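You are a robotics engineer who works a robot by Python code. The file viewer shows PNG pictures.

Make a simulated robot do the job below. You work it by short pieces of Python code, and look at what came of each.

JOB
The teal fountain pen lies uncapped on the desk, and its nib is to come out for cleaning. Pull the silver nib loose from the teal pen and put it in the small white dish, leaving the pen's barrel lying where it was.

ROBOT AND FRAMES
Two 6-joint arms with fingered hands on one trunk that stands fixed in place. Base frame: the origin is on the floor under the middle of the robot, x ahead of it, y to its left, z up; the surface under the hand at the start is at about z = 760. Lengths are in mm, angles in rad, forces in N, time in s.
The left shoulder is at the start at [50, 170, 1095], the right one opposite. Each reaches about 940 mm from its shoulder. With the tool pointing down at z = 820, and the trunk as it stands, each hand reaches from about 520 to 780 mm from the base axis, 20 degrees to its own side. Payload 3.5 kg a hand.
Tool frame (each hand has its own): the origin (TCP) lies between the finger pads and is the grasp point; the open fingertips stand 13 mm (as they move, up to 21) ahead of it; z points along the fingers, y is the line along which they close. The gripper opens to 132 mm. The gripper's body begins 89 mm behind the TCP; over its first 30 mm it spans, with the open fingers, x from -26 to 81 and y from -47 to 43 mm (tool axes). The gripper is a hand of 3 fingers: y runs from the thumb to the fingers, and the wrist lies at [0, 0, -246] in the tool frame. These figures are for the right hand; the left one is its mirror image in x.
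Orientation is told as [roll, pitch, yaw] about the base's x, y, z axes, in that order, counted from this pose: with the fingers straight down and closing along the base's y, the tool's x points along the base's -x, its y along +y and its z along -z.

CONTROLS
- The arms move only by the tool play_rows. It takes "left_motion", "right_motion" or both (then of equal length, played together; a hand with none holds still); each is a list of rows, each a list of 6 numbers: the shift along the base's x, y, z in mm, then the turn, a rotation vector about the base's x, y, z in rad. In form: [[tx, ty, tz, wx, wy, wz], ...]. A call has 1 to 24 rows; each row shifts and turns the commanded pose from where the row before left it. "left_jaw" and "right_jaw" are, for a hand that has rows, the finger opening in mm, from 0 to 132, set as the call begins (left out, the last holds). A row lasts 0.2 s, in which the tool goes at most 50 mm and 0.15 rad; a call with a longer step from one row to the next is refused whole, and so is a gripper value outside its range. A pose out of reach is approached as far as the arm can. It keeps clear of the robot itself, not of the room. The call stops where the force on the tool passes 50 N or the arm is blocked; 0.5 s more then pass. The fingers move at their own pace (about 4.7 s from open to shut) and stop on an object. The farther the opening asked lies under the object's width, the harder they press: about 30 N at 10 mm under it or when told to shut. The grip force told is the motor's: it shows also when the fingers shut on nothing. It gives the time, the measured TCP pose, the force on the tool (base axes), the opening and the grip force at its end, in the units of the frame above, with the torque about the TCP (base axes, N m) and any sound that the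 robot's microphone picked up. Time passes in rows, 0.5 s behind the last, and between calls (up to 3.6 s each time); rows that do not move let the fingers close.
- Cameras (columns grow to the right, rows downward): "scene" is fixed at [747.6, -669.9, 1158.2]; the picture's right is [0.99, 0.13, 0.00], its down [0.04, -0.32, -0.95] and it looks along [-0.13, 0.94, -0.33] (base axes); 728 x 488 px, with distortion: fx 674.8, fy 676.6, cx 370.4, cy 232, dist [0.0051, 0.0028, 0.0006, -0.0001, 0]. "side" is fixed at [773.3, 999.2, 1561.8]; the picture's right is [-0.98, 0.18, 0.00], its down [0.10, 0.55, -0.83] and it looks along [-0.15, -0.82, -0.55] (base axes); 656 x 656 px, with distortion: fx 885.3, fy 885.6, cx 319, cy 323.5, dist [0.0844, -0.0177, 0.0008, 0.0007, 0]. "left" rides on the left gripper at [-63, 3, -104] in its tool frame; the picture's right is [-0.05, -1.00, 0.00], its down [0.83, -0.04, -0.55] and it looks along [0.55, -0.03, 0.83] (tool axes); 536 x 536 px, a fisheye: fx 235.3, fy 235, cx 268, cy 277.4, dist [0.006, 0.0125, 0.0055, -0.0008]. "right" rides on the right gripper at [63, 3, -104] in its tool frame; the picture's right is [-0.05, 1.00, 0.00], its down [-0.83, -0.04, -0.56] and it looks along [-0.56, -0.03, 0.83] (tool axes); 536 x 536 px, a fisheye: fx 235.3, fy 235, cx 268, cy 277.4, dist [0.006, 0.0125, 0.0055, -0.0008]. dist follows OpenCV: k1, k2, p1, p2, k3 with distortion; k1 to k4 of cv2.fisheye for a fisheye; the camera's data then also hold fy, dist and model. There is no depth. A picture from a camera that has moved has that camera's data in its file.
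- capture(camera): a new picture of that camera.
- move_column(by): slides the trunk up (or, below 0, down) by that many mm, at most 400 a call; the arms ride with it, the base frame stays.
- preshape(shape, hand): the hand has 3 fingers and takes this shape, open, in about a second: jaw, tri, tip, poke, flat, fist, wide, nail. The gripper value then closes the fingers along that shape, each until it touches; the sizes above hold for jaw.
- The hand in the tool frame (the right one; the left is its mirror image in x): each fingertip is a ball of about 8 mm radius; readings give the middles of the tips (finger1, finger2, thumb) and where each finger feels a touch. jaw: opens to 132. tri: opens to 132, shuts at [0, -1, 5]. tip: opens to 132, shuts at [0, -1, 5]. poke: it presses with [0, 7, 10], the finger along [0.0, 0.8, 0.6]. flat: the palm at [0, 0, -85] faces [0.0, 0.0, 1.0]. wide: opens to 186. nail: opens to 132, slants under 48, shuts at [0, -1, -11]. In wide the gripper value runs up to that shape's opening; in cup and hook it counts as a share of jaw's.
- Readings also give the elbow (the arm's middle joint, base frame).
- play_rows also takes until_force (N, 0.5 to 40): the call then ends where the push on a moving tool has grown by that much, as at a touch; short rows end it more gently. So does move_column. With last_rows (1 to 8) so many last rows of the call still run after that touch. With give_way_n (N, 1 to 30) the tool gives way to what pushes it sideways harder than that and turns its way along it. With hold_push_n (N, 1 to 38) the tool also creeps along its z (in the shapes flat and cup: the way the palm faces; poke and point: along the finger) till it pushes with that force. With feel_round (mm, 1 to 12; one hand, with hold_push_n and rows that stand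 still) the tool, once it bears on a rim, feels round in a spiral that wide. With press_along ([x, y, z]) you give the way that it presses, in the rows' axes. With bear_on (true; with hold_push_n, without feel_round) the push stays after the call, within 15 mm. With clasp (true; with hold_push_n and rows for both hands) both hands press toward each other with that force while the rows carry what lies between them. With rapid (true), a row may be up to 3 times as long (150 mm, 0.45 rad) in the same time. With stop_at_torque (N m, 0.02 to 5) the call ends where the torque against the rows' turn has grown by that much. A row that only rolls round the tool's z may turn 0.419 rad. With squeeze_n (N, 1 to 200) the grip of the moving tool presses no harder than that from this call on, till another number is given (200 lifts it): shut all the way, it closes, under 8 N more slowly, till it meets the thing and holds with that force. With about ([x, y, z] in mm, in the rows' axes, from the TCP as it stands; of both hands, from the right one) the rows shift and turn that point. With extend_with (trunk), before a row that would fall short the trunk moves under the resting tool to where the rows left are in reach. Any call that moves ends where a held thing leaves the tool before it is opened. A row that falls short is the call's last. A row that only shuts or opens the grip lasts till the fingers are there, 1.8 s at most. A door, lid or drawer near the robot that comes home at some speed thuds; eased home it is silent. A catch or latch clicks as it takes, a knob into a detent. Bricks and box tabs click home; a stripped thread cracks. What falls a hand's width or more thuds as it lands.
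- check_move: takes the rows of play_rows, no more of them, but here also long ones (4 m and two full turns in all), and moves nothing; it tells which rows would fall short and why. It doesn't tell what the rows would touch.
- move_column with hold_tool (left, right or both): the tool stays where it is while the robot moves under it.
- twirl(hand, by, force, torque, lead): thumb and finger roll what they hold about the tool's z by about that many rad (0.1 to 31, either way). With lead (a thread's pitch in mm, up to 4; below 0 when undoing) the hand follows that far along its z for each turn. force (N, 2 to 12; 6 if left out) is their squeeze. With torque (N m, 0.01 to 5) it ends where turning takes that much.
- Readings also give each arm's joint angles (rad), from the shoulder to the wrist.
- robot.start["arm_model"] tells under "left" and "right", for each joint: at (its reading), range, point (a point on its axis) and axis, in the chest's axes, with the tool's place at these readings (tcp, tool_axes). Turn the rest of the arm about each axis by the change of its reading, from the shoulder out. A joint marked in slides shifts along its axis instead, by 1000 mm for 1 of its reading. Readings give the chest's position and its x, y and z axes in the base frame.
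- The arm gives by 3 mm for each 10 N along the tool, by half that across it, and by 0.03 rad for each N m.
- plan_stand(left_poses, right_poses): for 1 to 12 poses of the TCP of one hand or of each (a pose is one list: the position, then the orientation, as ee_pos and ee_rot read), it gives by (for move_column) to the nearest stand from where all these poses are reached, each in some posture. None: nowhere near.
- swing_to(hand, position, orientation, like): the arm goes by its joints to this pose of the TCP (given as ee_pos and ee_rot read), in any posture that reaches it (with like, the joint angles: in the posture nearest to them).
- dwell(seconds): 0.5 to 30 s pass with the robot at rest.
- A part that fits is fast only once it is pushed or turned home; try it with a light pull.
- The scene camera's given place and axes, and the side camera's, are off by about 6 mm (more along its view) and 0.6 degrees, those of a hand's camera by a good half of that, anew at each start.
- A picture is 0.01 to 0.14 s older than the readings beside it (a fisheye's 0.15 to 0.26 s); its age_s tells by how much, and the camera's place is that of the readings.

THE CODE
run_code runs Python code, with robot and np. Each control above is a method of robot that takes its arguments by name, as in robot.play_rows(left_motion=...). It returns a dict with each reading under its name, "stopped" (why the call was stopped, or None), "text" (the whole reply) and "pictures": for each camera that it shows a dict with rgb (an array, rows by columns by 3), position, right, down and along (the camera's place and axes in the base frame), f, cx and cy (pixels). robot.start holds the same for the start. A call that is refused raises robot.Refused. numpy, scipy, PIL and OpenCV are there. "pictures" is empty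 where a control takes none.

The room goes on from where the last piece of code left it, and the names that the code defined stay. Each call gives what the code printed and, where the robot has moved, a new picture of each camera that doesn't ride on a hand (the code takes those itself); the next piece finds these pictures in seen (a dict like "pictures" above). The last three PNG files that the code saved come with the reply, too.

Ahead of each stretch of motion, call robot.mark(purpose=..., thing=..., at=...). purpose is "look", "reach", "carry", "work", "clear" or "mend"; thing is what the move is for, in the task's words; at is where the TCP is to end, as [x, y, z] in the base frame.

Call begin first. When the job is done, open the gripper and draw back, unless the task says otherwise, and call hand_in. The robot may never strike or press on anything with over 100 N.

Request:
begin()

```text
The code runs in /workdir/runs/start0.
time: 0.0
left_ee_pos: [594.6, 310.1, 1044.4]
left_ee_rot: [0.002, 0.002, 0.0]
left_contact_force: [-0.2, -0.8, 0.2]
left_ft_torque: [0.0, 0.0, 0.02]
left_width: 131.9
left_gripper_force: 0.0
left_shape: jaw
left_fingertips: [[-11.8, 74.1, 5.4], [11.5, 73.9, 5.2], [0.2, -75.5, 3.6]]
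left_joint angles: [0.251, 1.909, 0.0, 0.175, 0.0, -1.909, 1.319]
left_elbow: [500.1, 285.2, 1259.5]
right_ee_pos: [583.5, -173.7, 1014.7]
right_ee_rot: [-0.001, 0.003, -0.001]
right_contact_force: [0.5, -0.3, -0.4]
right_ft_torque: [0.0, -0.01, 0.01]
right_width: 131.9
right_gripper_force: 0.1
right_shape: jaw
right_fingertips: [[12.8, 74.7, 4.8], [-11.9, 73.4, 5.2], [0.4, -74.7, 3.8]]
right_joint angles: [0.007, 1.874, 0.0, 0.138, 0.0, -1.874, -1.578]
right_elbow: [486.8, -174.6, 1234.5]
trunk travel left (down, up): [-580.0, 130.0]
chest position: [2.9, -0.0, 1094.9]
chest axes: [[1.0, 0.0, -0.001], [0.0, 1.0, -0.0002], [0.001, 0.0002, 1.0]]
at 0 s; pictures: scene, side
```

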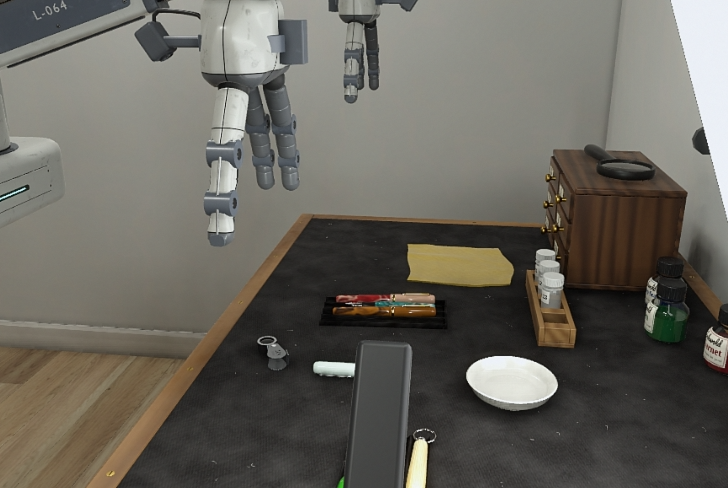

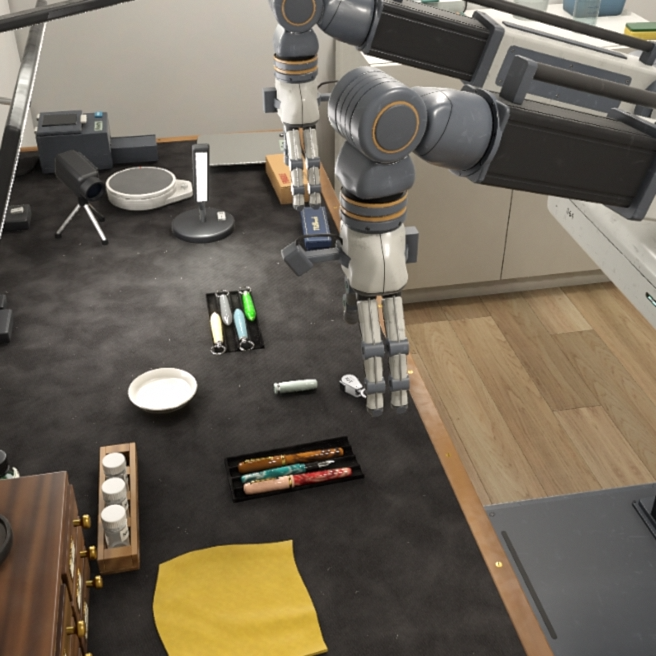

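```python
from PIL import Image
import cv2
print(robot.start.keys())
P=robot.start['pictures']
for k,v in P.items():
    print(k,{a:b for a,b in v.items() if a!='rgb'})
def crop(img,box,s,name):
    im=Image.fromarray(img).crop(box); im=im.resize((im.width*s,im.height*s),Image.BICUBIC); im.save(name)
crop(P['side']['rgb'],(215,425,375,515),7,'a.png')
crop(P['scene']['rgb'],(310,275,460,345),7,'b.png')
l=robot.capture(camera='left'); r=robot.capture(camera='right')
print(l.keys())
L=l['pictures']['left'];R=r['pictures']['right']
Image.fromarray(np.hstack([L['rgb'],R['rgb']])).save('c.png')
print({a:b for a,b in L.items() if a!='rgb'})
print(robot.start['arm_model'])
```

```text
dict_keys(['stopped', 'text', 'time', 'left_ee_pos', 'left_ee_rot', 'left_contact_force', 'left_ft_torque', 'left_width', 'left_gripper_force', 'left_shape', 'left_fingertips', 'left_joint angles', 'left_elbow', 'right_ee_pos', 'right_ee_rot', 'right_contact_force', 'right_ft_torque', 'right_width', 'right_gripper_force', 'right_shape', 'right_fingertips', 'right_joint angles', 'right_elbow', 'trunk travel left (down, up)', 'chest position', 'chest axes', 'pictures', 'arm_model'])
scene {'position': array([ 747.6, -669.9, 1158.2]), 'right': array([0.991 , 0.1342, 0.    ]), 'down': array([ 0.0436, -0.3222, -0.9456]), 'along': array([-0.1269,  0.9371, -0.3252]), 'f': 674.8, 'cx': 370.4, 'cy': 232.0, 'fy': 676.6, 'dist': array([ 0.0051,  0.0028,  0.0006, -0.0001,  0.    ]), 'model': 'radial', 'age_s': 0.03}
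right {'position': array([ 519.6, -169.2, 1117.8]), 'right': array([ 5.150e-02,  9.986e-01, -1.000e-04]), 'down': array([ 0.8314, -0.0428,  0.554 ]), 'along': array([ 0.5532, -0.0285, -0.8326]), 'f': 235.3, 'cx': 268.0, 'cy': 277.4, 'fy': 235.0, 'dist': array([ 0.006 ,  0.0125,  0.0055, -0.0008]), 'model': 'fisheye', 'age_s': 0.156}
left {'position': array([ 656.4,  314.5, 1149.7]), 'right': array([ 5.140e-02, -9.986e-01, -7.000e-04]), 'down': array([-0.8296, -0.043 ,  0.5567]), 'along': array([-0.556 , -0.028 , -0.8307]), 'f': 235.3, 'cx': 268.0, 'cy': 277.4, 'fy': 235.0, 'dist': array([ 0.006 ,  0.0125,  0.0055, -0.0008]), 'model': 'fisheye', 'age_s': 0.258}
side {'position': array([ 773.3,  999.2, 1561.8]), 'right': array([-0.9835,  0.181 ,  0.    ]), 'down': array([ 0.1003,  0.545 , -0.8324]), 'along': array([-0.1507, -0.8186, -0.5542]), 'f': 885.3, 'cx': 319.0, 'cy': 323.5, 'fy': 885.6, 'dist': array([ 0.0844, -0.0177,  0.0008,  0.0007,  0.    ]), 'model': 'radial', 'age_s': 0.041}
dict_keys(['stopped', 'text', 'taken', 'pictures'])
{'position': array([ 656.4,  314.5, 1149.7]), 'right': array([ 5.140e-02, -9.986e-01, -7.000e-04]), 'down': array([-0.8296, -0.043 ,  0.5567]), 'along': array([-0.556 , -0.028 , -0.8307]), 'f': 235.3, 'cx': 268.0, 'cy': 277.4, 'fy': 235.0, 'dist': array([ 0.006 ,  0.0125,  0.0055, -0.0008]), 'model': 'fisheye', 'age_s': 0.258}
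{'left': {'at': [0.25098, 1.91009, 0.0, 0.17436, 0.0, -1.90991, 1.31982], 'range': [[-1.8675, 1.8675], [0.66323, 2.40855], [0.0, 0.0], [0.0, 0.27925], [-2.86234, 2.86234], [-2.00713, 2.00713], [-3.00197, 3.00197]], 'point': [[49.0, 169.8, -129.2], [48.9, 169.8, 0.8], [322.8, 240.0, 100.9], [500.4, 285.5, 165.8], [500.4, 285.5, 165.8], [591.7, 308.9, 199.2], [591.8, 309.0, 134.2]], 'axis': [[-0.001, -0.0002, 1.0], [0.2483, -0.9687, 0.0001], [0.0, 0.0, 0.0], [0.9132, 0.2341, 0.3337], [-0.9132, -0.2341, -0.3337], [0.2483, -0.9687, 0.0001], [-0.001, -0.0002, 1.0]], 'slides': [False, False, False, True, False, False, False], 'tcp': [592.0, 309.0, -47.2], 'tool_axes': [[-1.0, 0.0, -0.001], [0.0, 1.0, 0.0002], [0.001, 0.0002, -1.0]]}, 'right': {'at': [0.00646, 1.87518, 0.0, 0.13753, 0.0, -1.87518, -1.57725], 'range': [[-1.8675, 1.8675], [0.66323, 2.40855], [0.0, 0.0], [0.0, 0.27925], [-2.86234, 2.86234], [-2.00713, 2.00713], [-3.00197, 3.00197]], 'point': [[49.0, -170.2, -129.2], [48.9, -170.2, 0.8], [335.0, -172.1, 91.0], [485.3, -173.1, 138.4], [485.3, -173.1, 138.4], [580.7, -173.7, 168.4], [580.8, -173.7, 103.4]], 'axis': [[0.001, 0.0002, -1.0], [-0.0065, -1.0, -0.0002], [0.0, 0.0, 0.0], [0.9537, -0.0063, 0.3007], [0.9537, -0.0063, 0.3007], [-0.0065, -1.0, -0.0001], [0.0011, 0.0001, -1.0]], 'slides': [False, False, False, True, False, False, False], 'tcp': [581.0, -173.7, -77.9], 'tool_axes': [[-1.0, 0.0, -0.0011], [0.0, 1.0, 0.0001], [0.0011, 0.0001, -1.0]]}}
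at 0 s; pictures: a.png, b.png, c.png
```

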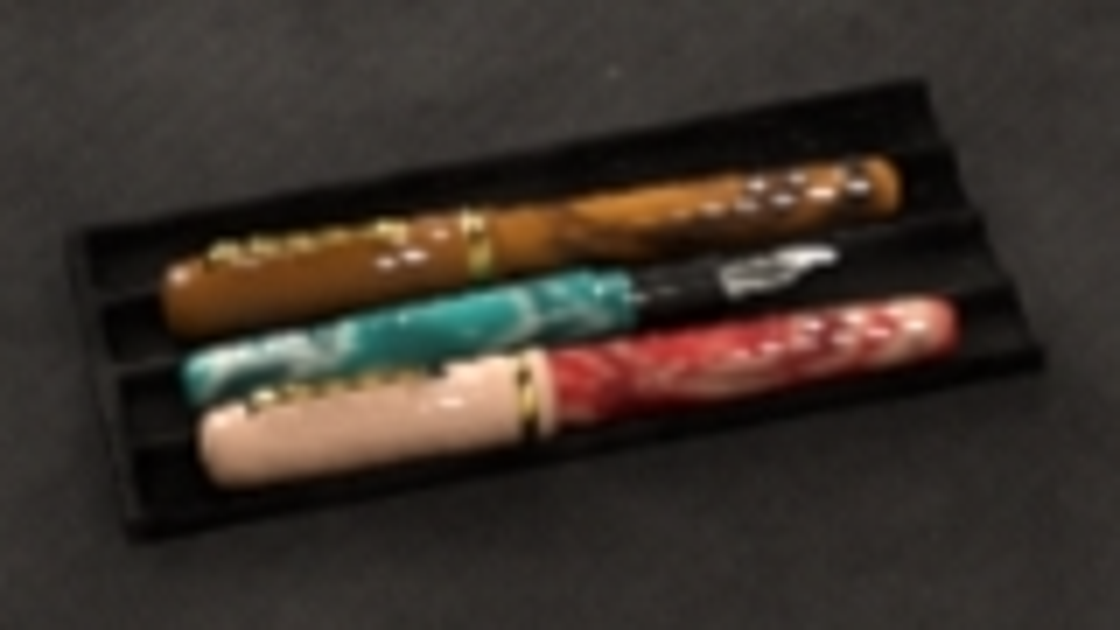

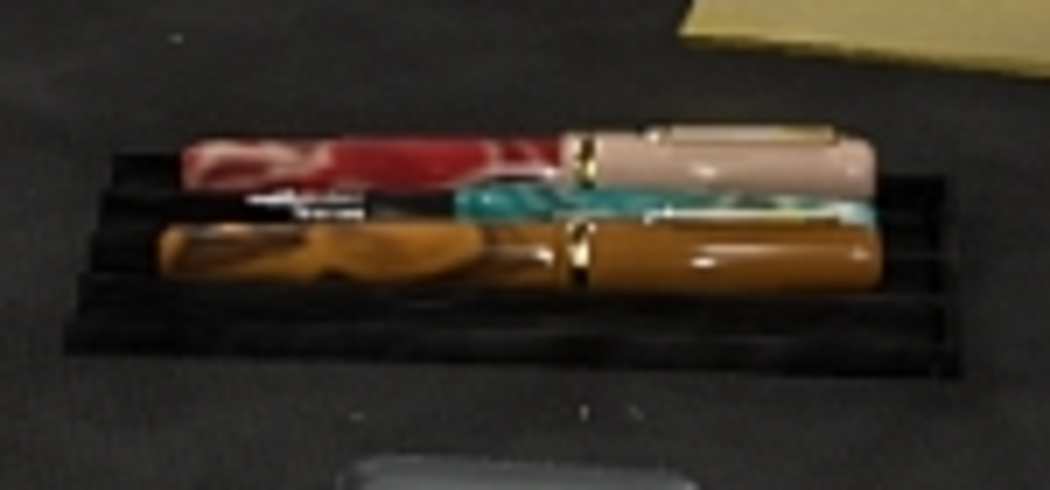

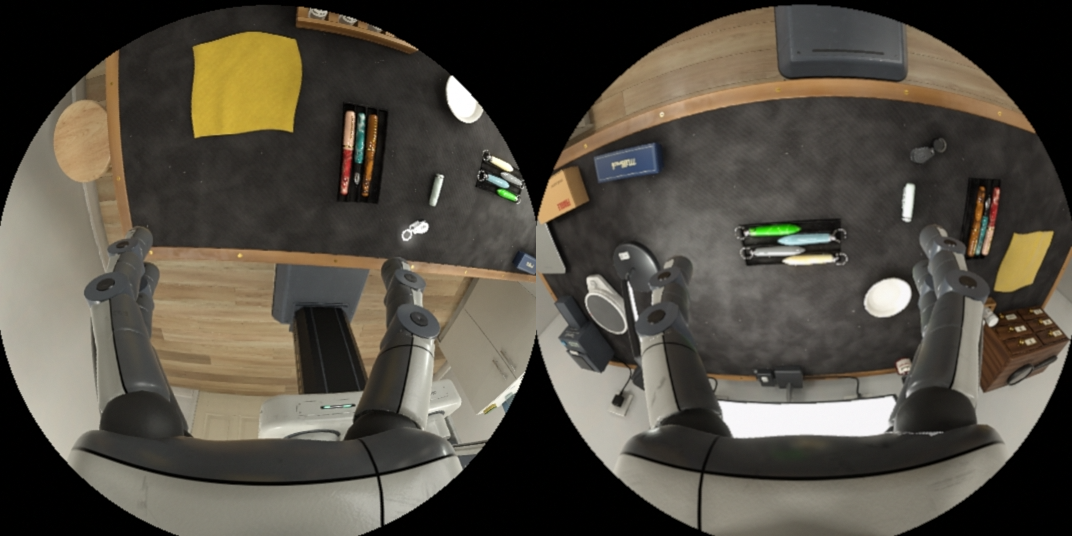

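```python
from scipy.spatial.transform import Rotation as Rot
def K(c): return np.array([[c['f'],0,c['cx']],[0,c['fy'],c['cy']],[0,0,1.]])
def ray(c,uv):
    p=np.array(uv,float).reshape(1,1,2)
    if c['model']=='fisheye':
        x=(uv[0]-c['cx'])/c['f']; y=(uv[1]-c['cy'])/c['fy']; td=np.hypot(x,y); t=td; k=c['dist']
        for _ in range(30): t=td/(1+k[0]*t**2+k[1]*t**4+k[2]*t**6+k[3]*t**8)
        v=np.array([np.sin(t)*x/td,np.sin(t)*y/td,np.cos(t)])
    else:
        n=cv2.undistortPoints(p,K(c),np.array(c['dist'])).ravel(); v=np.array([n[0],n[1],1.])
    d=v[0]*c['right']+v[1]*c['down']+v[2]*c['along']
    return np.array(c['position']),d/np.linalg.norm(d)
def proj(c,X):
    X=np.atleast_2d(X)-c['position']; q=np.stack([X@c['right'],X@c['down'],X@c['along']],1)
    if c['model']=='fisheye':
        r=np.hypot(q[:,0],q[:,1]); t=np.arctan2(r,q[:,2]);k=c['dist']; td=t*(1+k[0]*t**2+k[1]*t**4+k[2]*t**6+k[3]*t**8)
        return np.stack([c['cx']+c['f']*td*q[:,0]/r,c['cy']+c['fy']*td*q[:,1]/r],1)
    return cv2.projectPoints(q.reshape(-1,1,3),np.zeros(3),np.zeros(3),K(c),np.array(c['dist']))[0].reshape(-1,2)
def onz(c,uv,z):
    o,d=ray(c,uv); return o+d*(z-o[2])/d[2]
def tri(*obs):
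    A=np.zeros((3,3));b=np.zeros(3);rs=[]
    for c,uv in obs:
        o,d=ray(c,uv);M=np.eye(3)-np.outer(d,d);A+=M;b+=M@o;rs.append((o,M))
    X=np.linalg.solve(A,b); return X.round(1),[round(float(np.linalg.norm(M@(X-o))),1) for o,M in rs]
def un(box,s,p): return (box[0]+(p[0]+.5)/s-.5,box[1]+(p[1]+.5)/s-.5)
np.set_printoptions(suppress=True,precision=3)
sd=lambda p:(P['side'],un((215,425),7,p)); sc=lambda p:(P['scene'],un((310,275),7,p))
print('nib tip',tri(sd((838,256)),sc((248,200))))
print('nib base',tri(sd((722,278)),sc((364,205))))
print('teal start',tri(sd((635,297)),sc((457,203))))
print('teal end',tri(sd((183,380)),sc((878,215))))
print('red tail',tri(sd((960,325)),sc((182,165))))
print('pink end',tri(sd((200,447)),sc((876,168))))
print('brown tail',tri(sd((903,185)),sc((160,250))))
print('brown end',tri(sd((163,300)),sc((882,255))))
print('dish',tri((P['side'],(162.5,387)),(P['scene'],(512,379))))
crop(L['rgb'],(320,90,410,215),8,'a.png')
crop(R['rgb'],(410,165,480,270),9,'b.png')
```

```text
nib tip (array([599.3, 152.7, 769.9]), [2.2, 2.2])
nib base (array([621.7, 154.2, 769.5]), [2.3, 2.3])
teal start (array([639. , 156.7, 769.9]), [2.8, 2.8])
teal end (array([721.7, 162.1, 769.5]), [1.0, 1.0])
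red tail (array([581.4, 172.8, 767.5]), [3.3, 3.3])
pink end (array([720.5, 181. , 770.7]), [0.9, 0.9])
brown tail (array([584.2, 133.9, 767.7]), [3.5, 3.5])
brown end (array([723.3, 141.9, 770.8]), [1.1, 1.1])
dish (array([811.6, -33.4, 781. ]), [0.3, 0.3])
at 0 s; pictures: a.png, b.png
```

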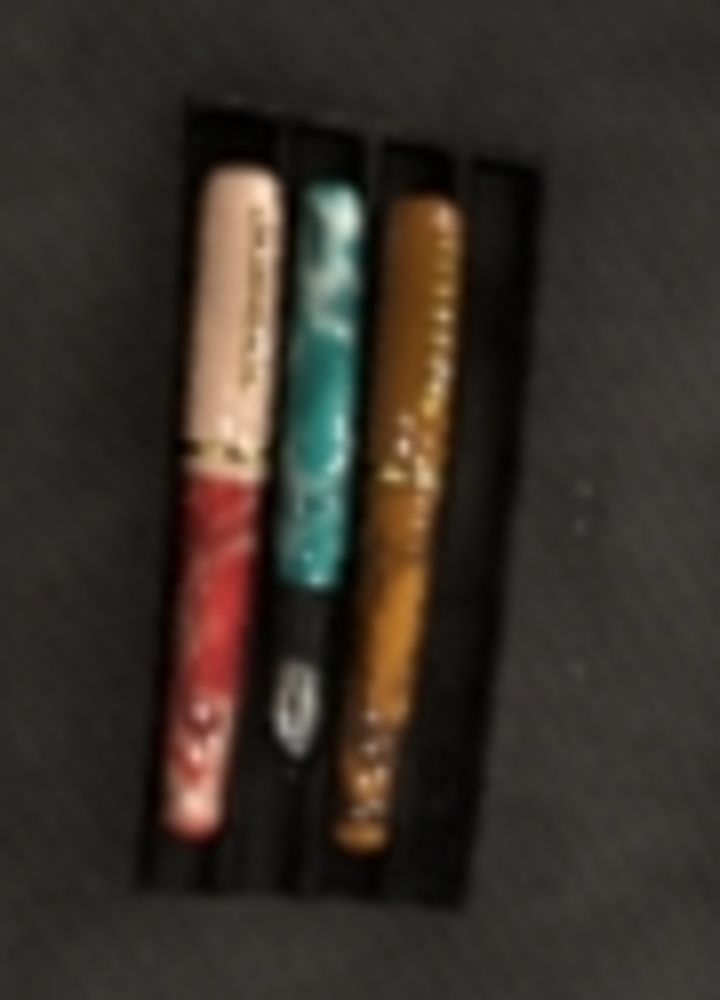

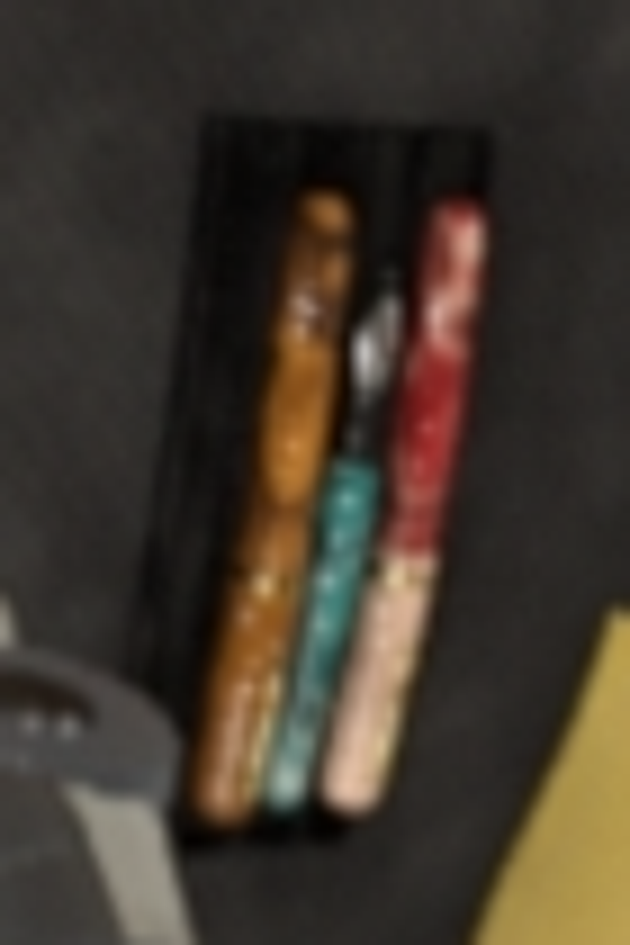

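```python
def cropg(img,box,s,name,g=1.0):
    a=(255*(img/255.)**g).astype(np.uint8); crop(a,box,s,name)
cropg(P['scene']['rgb'],(185,130,315,255),8,'a.png')
cropg(P['side']['rgb'],(215,425,375,515),7,'b.png',0.45)
cropg(P['scene']['rgb'],(310,275,460,345),7,'c.png',0.45)
lc=lambda p:(L,un((320,90),8,p)); rc=lambda p:(R,un((410,165),9,p))
print('teal start',tri(sd((635,297)),sc((457,203)),lc((310,585)),rc((355,460))))
print('teal end',tri(sd((183,380)),sc((878,215)),lc((335,182)),rc((285,812))))
print('red tail',tri(sd((960,325)),sc((182,165)),lc((192,840)),rc((460,198))))
print('pink end',tri(sd((200,447)),sc((876,168)),lc((243,166)),rc((350,813))))
print('brown tail',tri(sd((903,185)),sc((160,250)),lc((360,852)),rc((325,190))))
print('brown end',tri(sd((163,300)),sc((882,255)),lc((428,195)),rc((218,828))))
```

```text
teal start (array([635.5, 162.7, 768.6]), [5.7, 5.9, 4.4, 4.4])
teal end (array([718.9, 169.4, 768.7]), [5.9, 4.4, 3.6, 4.5])
red tail (array([577.5, 178.7, 766.5]), [5.7, 6.6, 4.9, 4.5])
pink end (array([718. , 188.7, 770.2]), [6.0, 4.4, 3.9, 4.1])
brown tail (array([580.2, 139.9, 766.6]), [5.9, 6.8, 4.9, 4.4])
brown end (array([720.9, 149.3, 769.9]), [5.9, 4.1, 4.2, 3.2])
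at 0 s; pictures: a.png, b.png, c.png
```

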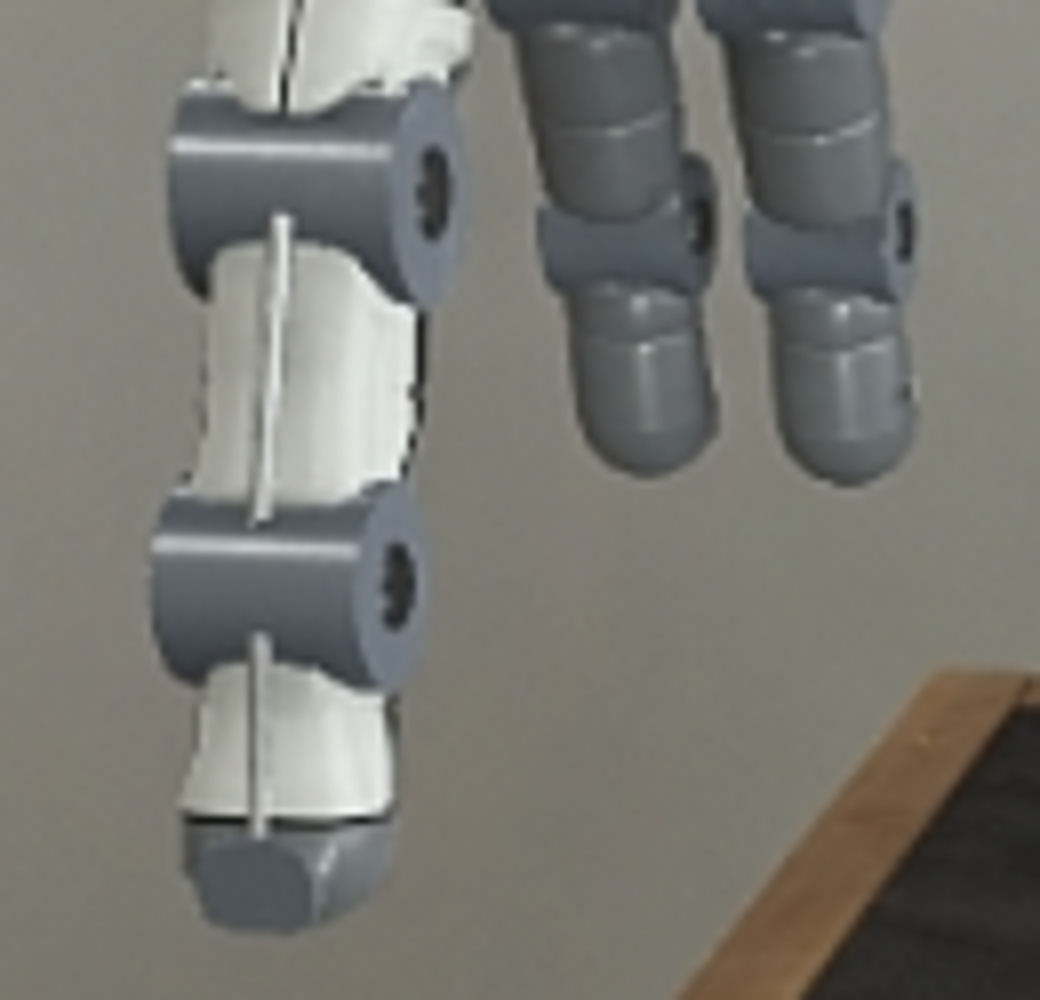

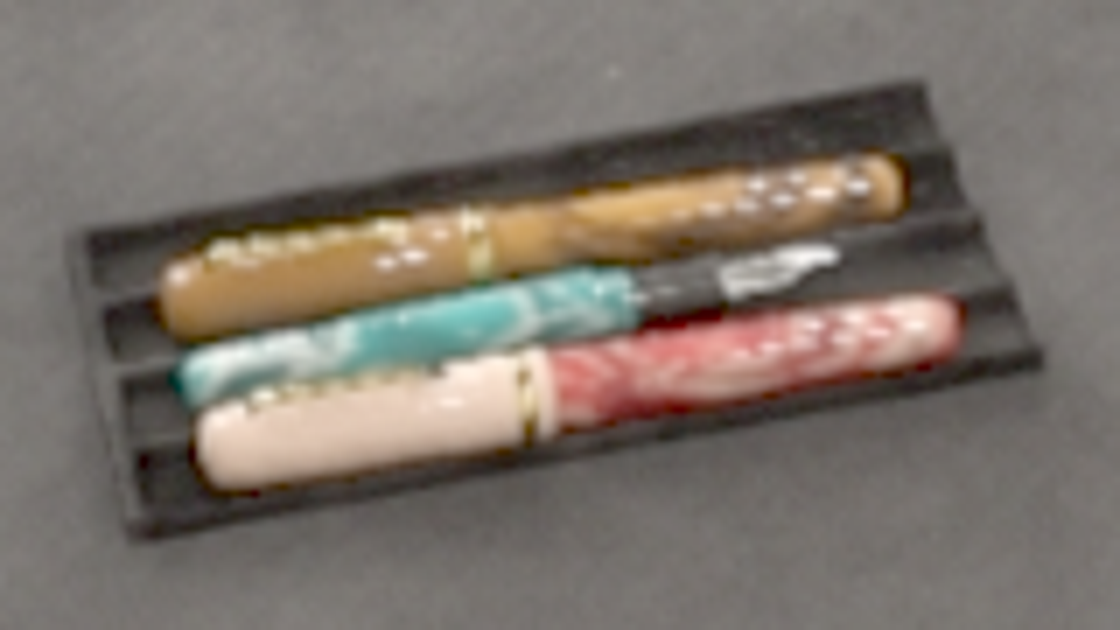

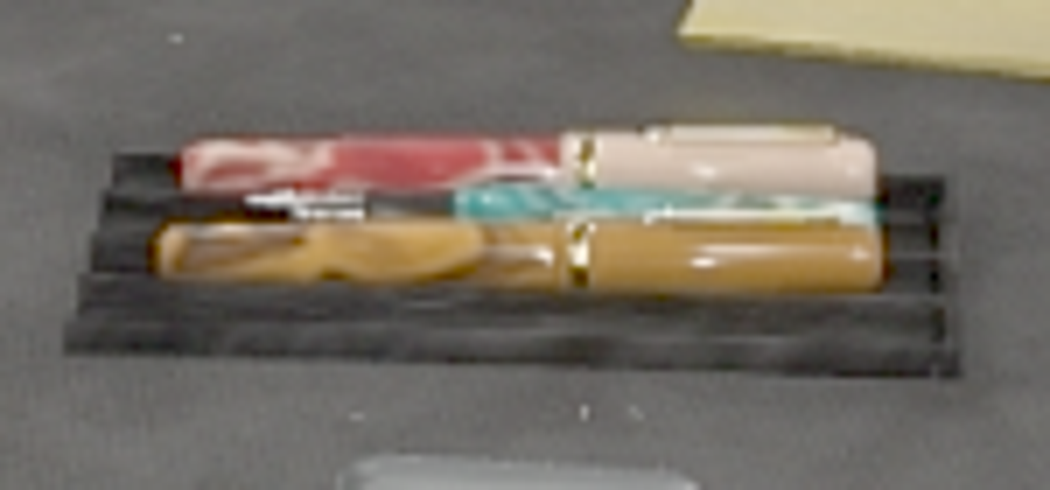

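```python
robot.mark(purpose='reach',thing="teal pen's barrel",at=[695,167,785])
r=robot.preshape(shape='poke',hand='right'); print(r['text'])
s=robot.capture(camera='scene')['pictures']['scene']; sd2=robot.capture(camera='side')['pictures']['side']
R1=robot.capture(camera='right')['pictures']['right']
cropg(s['rgb'],(125,0,345,260),4,'a.png',0.8)
cropg(sd2['rgb'],(250,60,350,220),6,'b.png',0.8)
cropg(R1['rgb'],(0,0,536,536),2,'c.png',0.8)
```

```text
time: 1.6
left_ee_pos: [593.9, 309.3, 1045.1]
left_ee_rot: [0.002, 0.002, 0.0]
left_contact_force: [0.5, 0.1, -0.1]
left_ft_torque: [-0.04, 0.01, -0.01]
left_width: 131.9
left_gripper_force: 0.1
left_shape: jaw
left_fingertips: [[-11.8, 74.1, 5.4], [11.5, 73.9, 5.2], [0.2, -75.5, 3.6]]
left_joint angles: [0.251, 1.909, 0.0, 0.175, 0.0, -1.909, 1.319]
left_elbow: [503.4, 287.6, 1257.8]
right_ee_pos: [582.8, -173.2, 1014.3]
right_ee_rot: [-0.001, 0.003, -0.001]
right_contact_force: [1.1, 0.5, -0.4]
right_ft_torque: [0.01, 0.03, 0.02]
right_width: 0.0
right_gripper_force: 0.0
right_shape: poke
right_fingertips: [[12.7, 16.9, -17.6], [-12.3, 17.1, -18.6], [-0.6, 24.7, -14.0]]
right_joint angles: [0.007, 1.874, 0.0, 0.138, 0.0, -1.876, -1.578]
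right_elbow: [490.0, -173.5, 1232.6]
trunk travel left (down, up): [-580.0, 130.0]
chest position: [2.9, 0.7, 1095.2]
chest axes: [[1.0, 0.0, -0.001], [0.0, 1.0, -0.0002], [0.001, 0.0002, 1.0]]
at 2 s; pictures: scene, side, a.png, b.png, c.png
```

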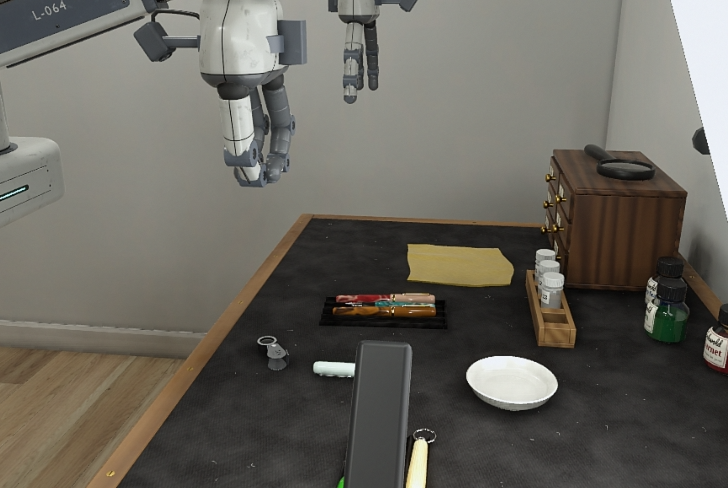

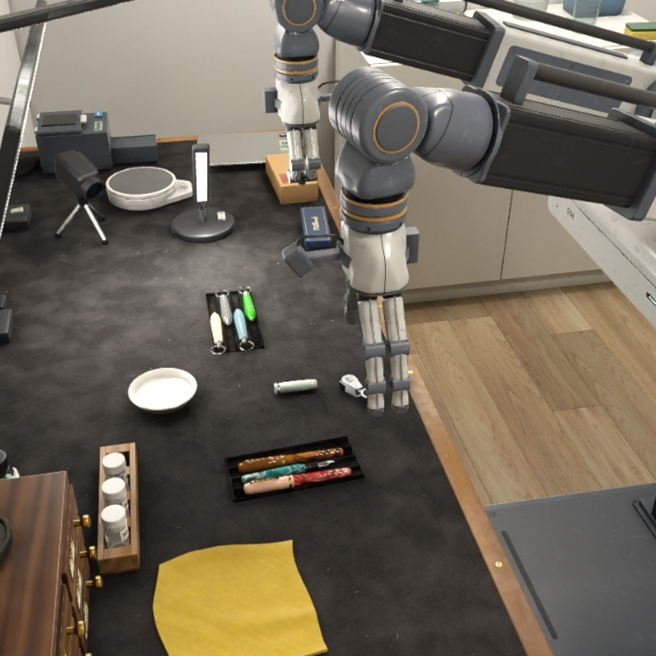

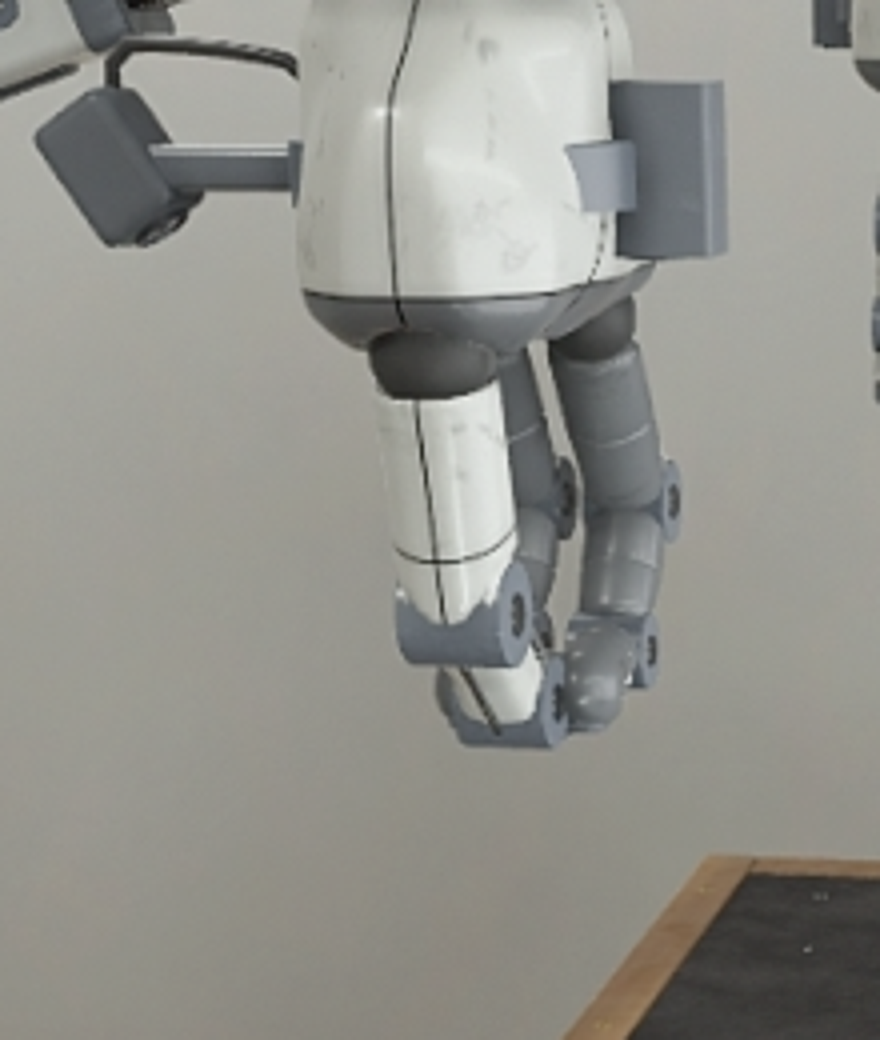

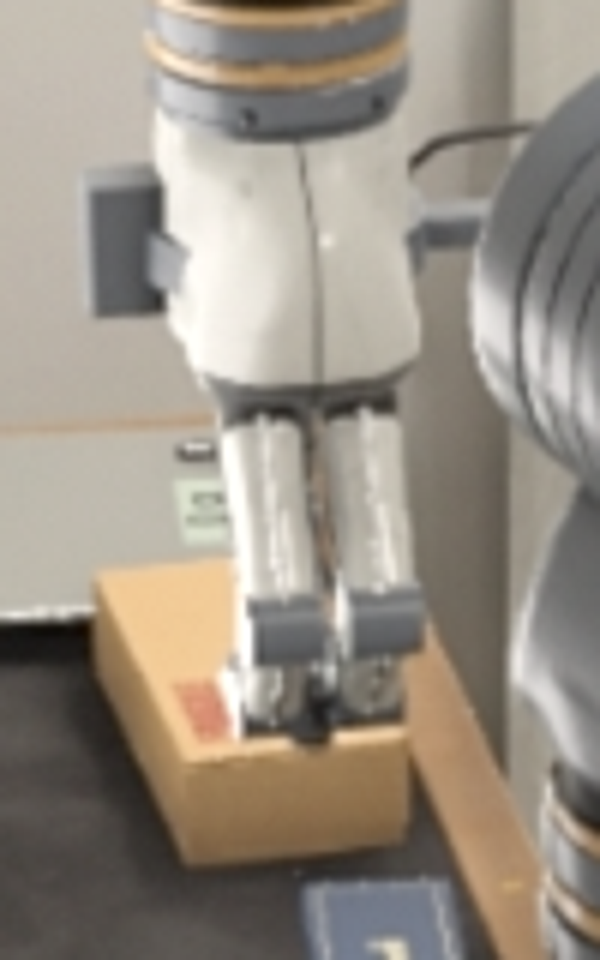

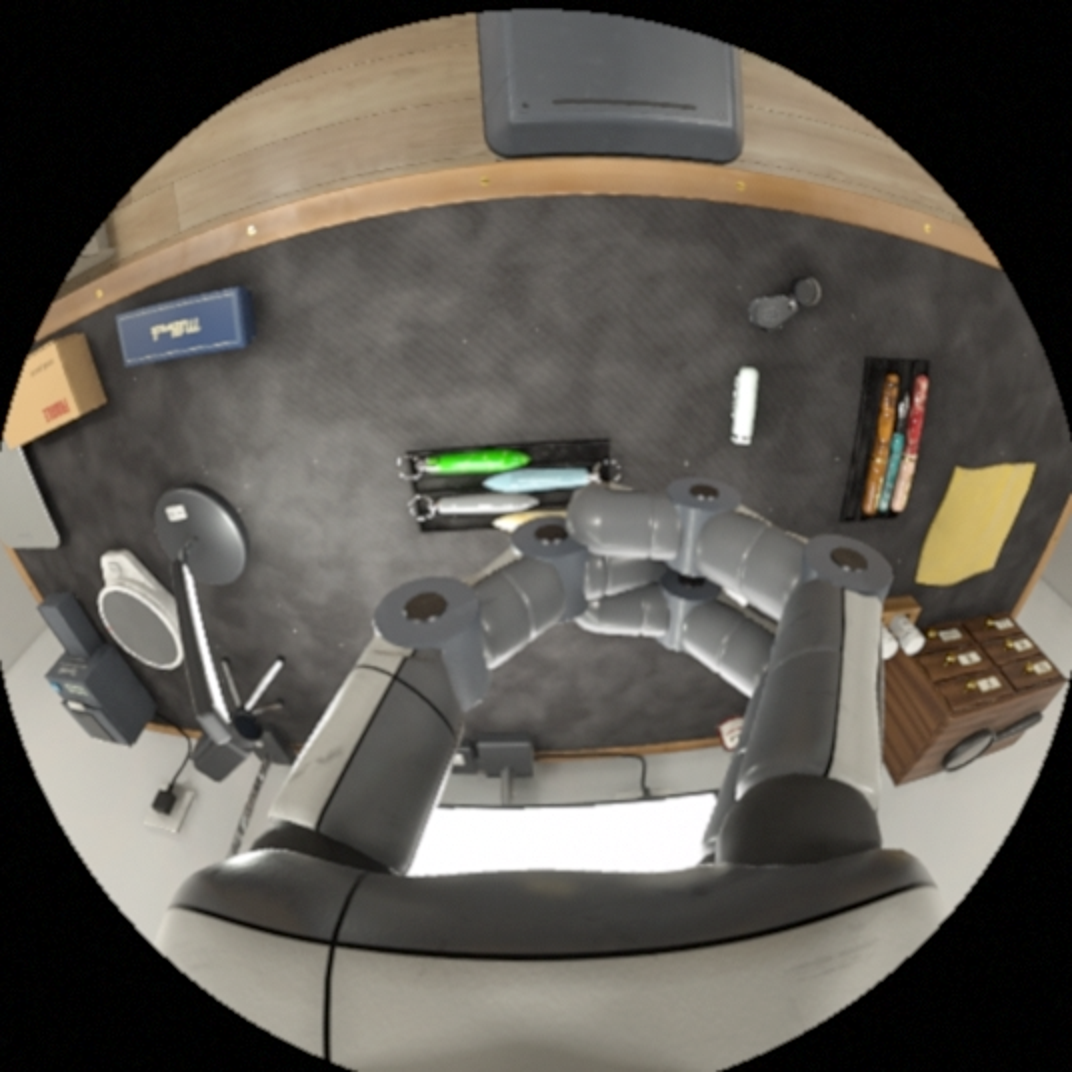

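```python
r=robot.dwell(seconds=0.5); print(r['text'])
R1=robot.capture(camera='right')['pictures']['right']
cropg(R1['rgb'],(150,200,480,460),3,'c.png',0.8)
```

```text
time: 2.1
left_ee_pos: [593.9, 309.3, 1045.1]
left_ee_rot: [0.002, 0.002, 0.0]
left_contact_force: [0.6, -0.3, 0.1]
left_mean force: [-0.19, 0.14, 0.18]
left_ft_torque: [-0.03, -0.01, -0.03]
left_width: 131.9
left_gripper_force: 0.0
left_shape: jaw
left_fingertips: [[-11.8, 74.1, 5.4], [11.5, 73.9, 5.2], [0.2, -75.5, 3.6]]
left_joint angles: [0.251, 1.909, 0.0, 0.175, 0.0, -1.909, 1.319]
left_elbow: [503.4, 287.6, 1257.8]
right_ee_pos: [582.8, -173.2, 1014.3]
right_ee_rot: [-0.001, 0.003, -0.001]
right_contact_force: [0.0, 0.6, 0.1]
right_mean force: [-0.03, 0.23, 0.15]
right_ft_torque: [0.0, 0.0, -0.01]
right_width: 0.0
right_gripper_force: 0.1
right_shape: poke
right_fingertips: [[12.2, 17.7, -20.5], [-12.4, 17.4, -21.2], [-0.3, 26.0, -19.3]]
right_joint angles: [0.007, 1.874, 0.0, 0.138, 0.0, -1.876, -1.578]
right_elbow: [490.0, -173.5, 1232.6]
trunk travel left (down, up): [-580.0, 130.0]
chest position: [2.9, 0.7, 1095.2]
chest axes: [[1.0, 0.0, -0.001], [0.0, 1.0, -0.0002], [0.001, 0.0002, 1.0]]
at 2 s; pictures: scene, side, c.png
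```

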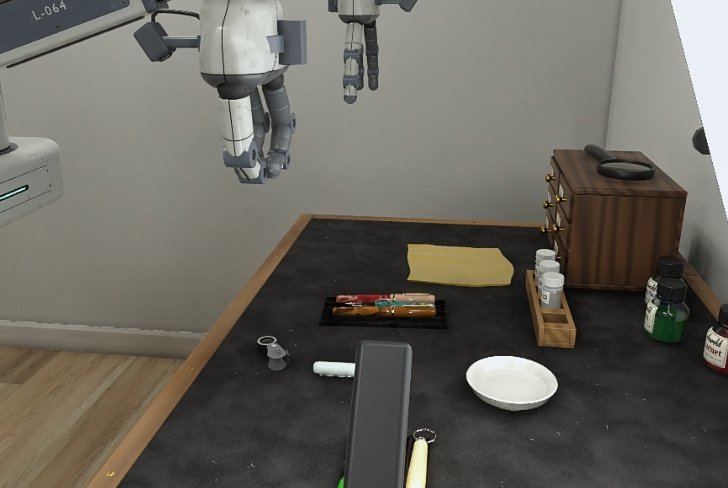

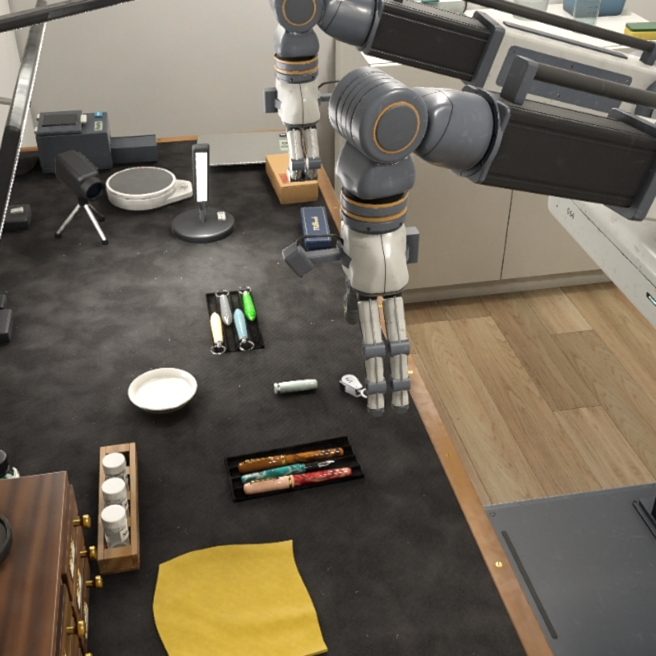

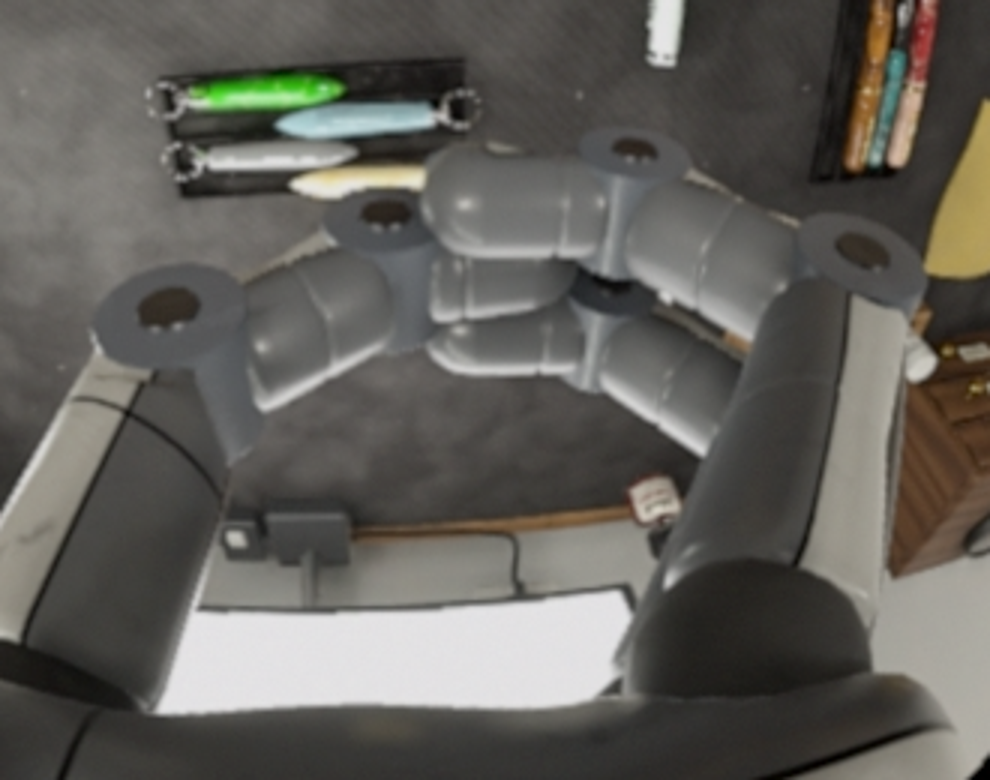

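```python
robot.mark(purpose='reach',thing="silver nib",at=[556,157,774])
r=robot.preshape(shape='tip',hand='left'); print(r['text'])
R1=robot.capture(camera='right')['pictures']['right']
L1=robot.capture(camera='left')['pictures']['left']
Image.fromarray(np.hstack([L1['rgb'],R1['rgb']])).save('c.png')
```

```text
time: 3.0
left_ee_pos: [593.9, 309.3, 1045.1]
left_ee_rot: [0.002, 0.002, 0.0]
left_contact_force: [-0.1, 0.0, 0.1]
left_ft_torque: [0.01, 0.03, -0.01]
left_width: 131.9
left_gripper_force: 0.1
left_shape: tip
left_fingertips: [[-11.8, 74.1, 5.4], [11.5, 73.9, 5.2], [0.2, -75.5, 3.6]]
left_joint angles: [0.251, 1.909, 0.0, 0.175, 0.0, -1.909, 1.319]
left_elbow: [503.4, 287.6, 1257.8]
right_ee_pos: [582.7, -173.2, 1014.3]
right_ee_rot: [-0.001, 0.003, -0.001]
right_contact_force: [0.6, 0.5, -0.4]
right_ft_torque: [0.01, 0.02, -0.01]
right_width: 0.0
right_gripper_force: 0.1
right_shape: poke
right_fingertips: [[12.1, 19.3, -21.2], [-12.5, 18.4, -22.1], [-0.2, 27.5, -20.0]]
right_joint angles: [0.007, 1.874, 0.0, 0.138, 0.0, -1.876, -1.578]
right_elbow: [490.0, -173.5, 1232.6]
trunk travel left (down, up): [-580.0, 130.0]
chest position: [2.9, 0.7, 1095.2]
chest axes: [[1.0, 0.0, -0.001], [0.0, 1.0, -0.0002], [0.001, 0.0002, 1.0]]
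at 3 s; pictures: scene, side, c.png
```

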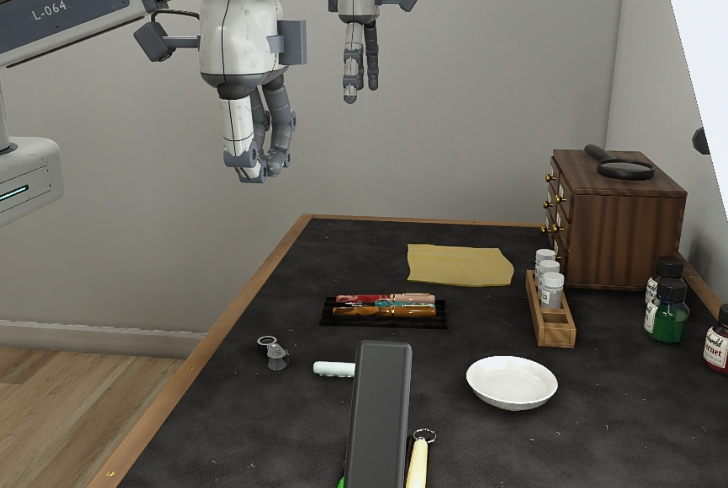

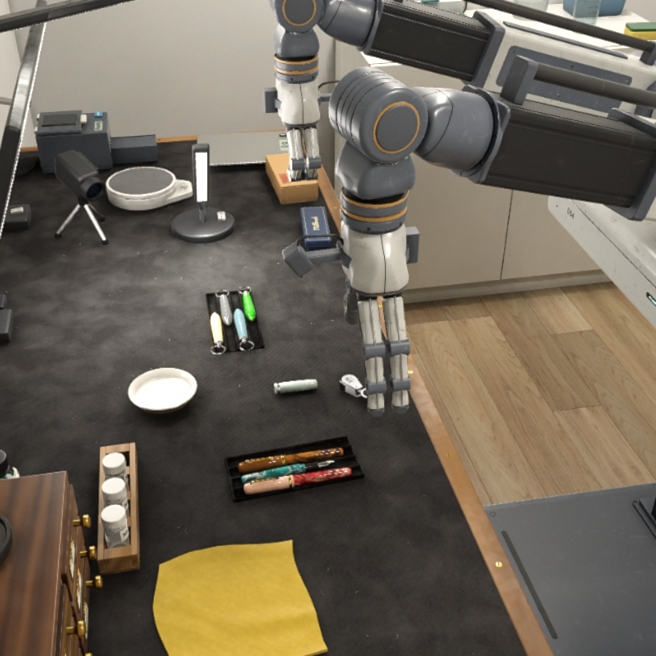

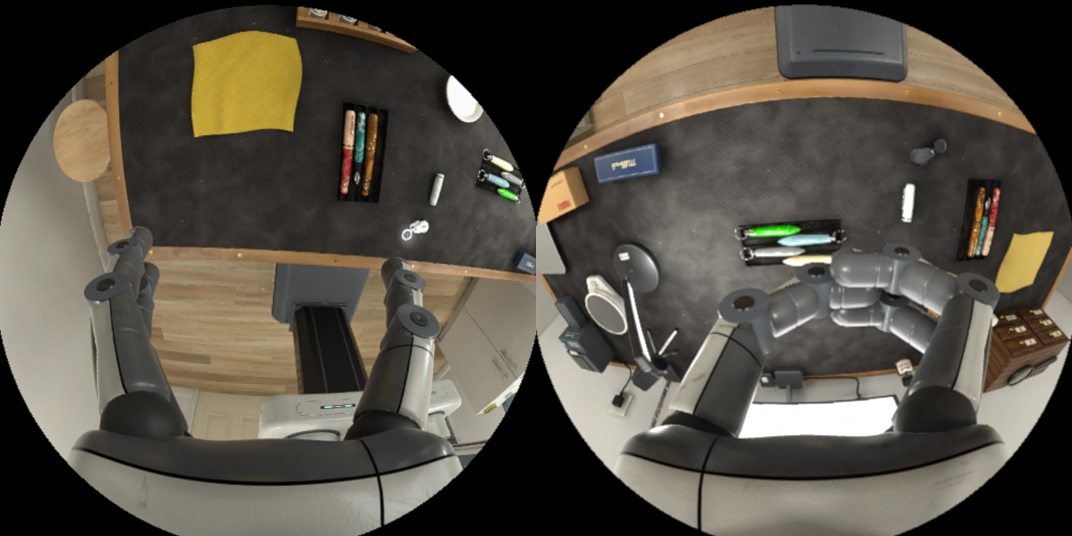

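```python
R0=np.diag([-1.,1,-1])
def Rm(rpy): return Rot.from_euler('xyz',rpy).as_matrix()@R0
def rpy(M): return Rot.from_matrix(M@R0.T).as_euler('xyz')
st=r
def pose(h): return np.array(st[h+'_ee_pos'],float),Rm(st[h+'_ee_rot'])
def rows_between(p0,M0,p1,M1,n=None,v=40,w=0.12,ease=True):
    d=np.array(p1,float)-p0; rv=Rot.from_matrix(M1@M0.T).as_rotvec()
    if n is None: n=int(max(1,np.ceil(max(np.linalg.norm(d)/v,np.linalg.norm(rv)/w))))+(2 if ease else 0)
    ws=np.ones(n)
    if ease and n>=4: ws[0]=ws[-1]=0.4; ws[1]=ws[-2]=0.8
    ws/=ws.sum()
    return [list(map(float,np.r_[d*a,rv*a])) for a in ws]
yaw=0.07
for lean in (15,20,25,30,35):
    a=np.radians(lean)
    lp=[[556,157,774,0,-a,yaw],[526,155,774,0,-a,yaw],[545,157,815,0,-a,yaw],[811,-30,775,0,-max(a,0.5),-0.25]]
    print(lean,robot.plan_stand(left_poses=lp)['text'])
p,M=pose('left')
print(Rm([0,-0.35,yaw]))
print(robot.check_move(left_motion=rows_between(p,M,[556,157,774],Rm([0,-0.35,yaw]),n=1)+[[-30,-2,0,0,0,0]])['text'])
print('rack',onz(P['side'],(139,569),760),onz(P['side'],(137,444),785))
print('cap',onz(P['side'],(275,388),767),onz(P['side'],(317,384),767),'loupe',onz(P['side'],(350,384),767))
print('tray',[onz(L,un((320,90),8,q),765) for q in [(188,97),(545,155),(465,910),(137,890)]])
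print('pen',[onz(L,un((320,90),8,q),769) for q in [(335,182),(310,585),(298,660),(292,775)]])
```

```text
15 by: None
20 by: None
25 by: None
30 by: None
35 by: None
[[-0.937 -0.07   0.342]
 [-0.066  0.998  0.024]
 [-0.343  0.    -0.939]]
left hand would fall short: row 2 (row 2: joint 3 at its end (1 is at the shoulder); short by 22.0 mm and 0.0 rad; the last pose is in reach with the trunk moved by 100.0 mm; with extend_with the robot looks for a place from which the rows are in reach)
left fingertips at the last pose, as now bent (base frame): [[534.0, 230.0, 775.0], [511.0, 228.0, 767.0], [533.0, 80.0, 772.0]]
rack [850.085 276.463 760.   ] [847.978  88.435 785.   ]
cap [651.065 -19.453 767.   ] [589.078 -17.72  767.   ] loupe [541.419  -8.974 767.   ]
tray [array([729.144, 203.281, 765.   ]), array([734.225, 126.494, 765.   ]), array([567.516, 115.021, 765.   ]), array([561.974, 192.798, 765.   ])]
pen [array([717.083, 172.888, 769.   ]), array([633.216, 166.865, 769.   ]), array([617.081, 166.917, 769.   ]), array([592.391, 163.981, 769.   ])]
at 3 s; pictures: scene, side
```

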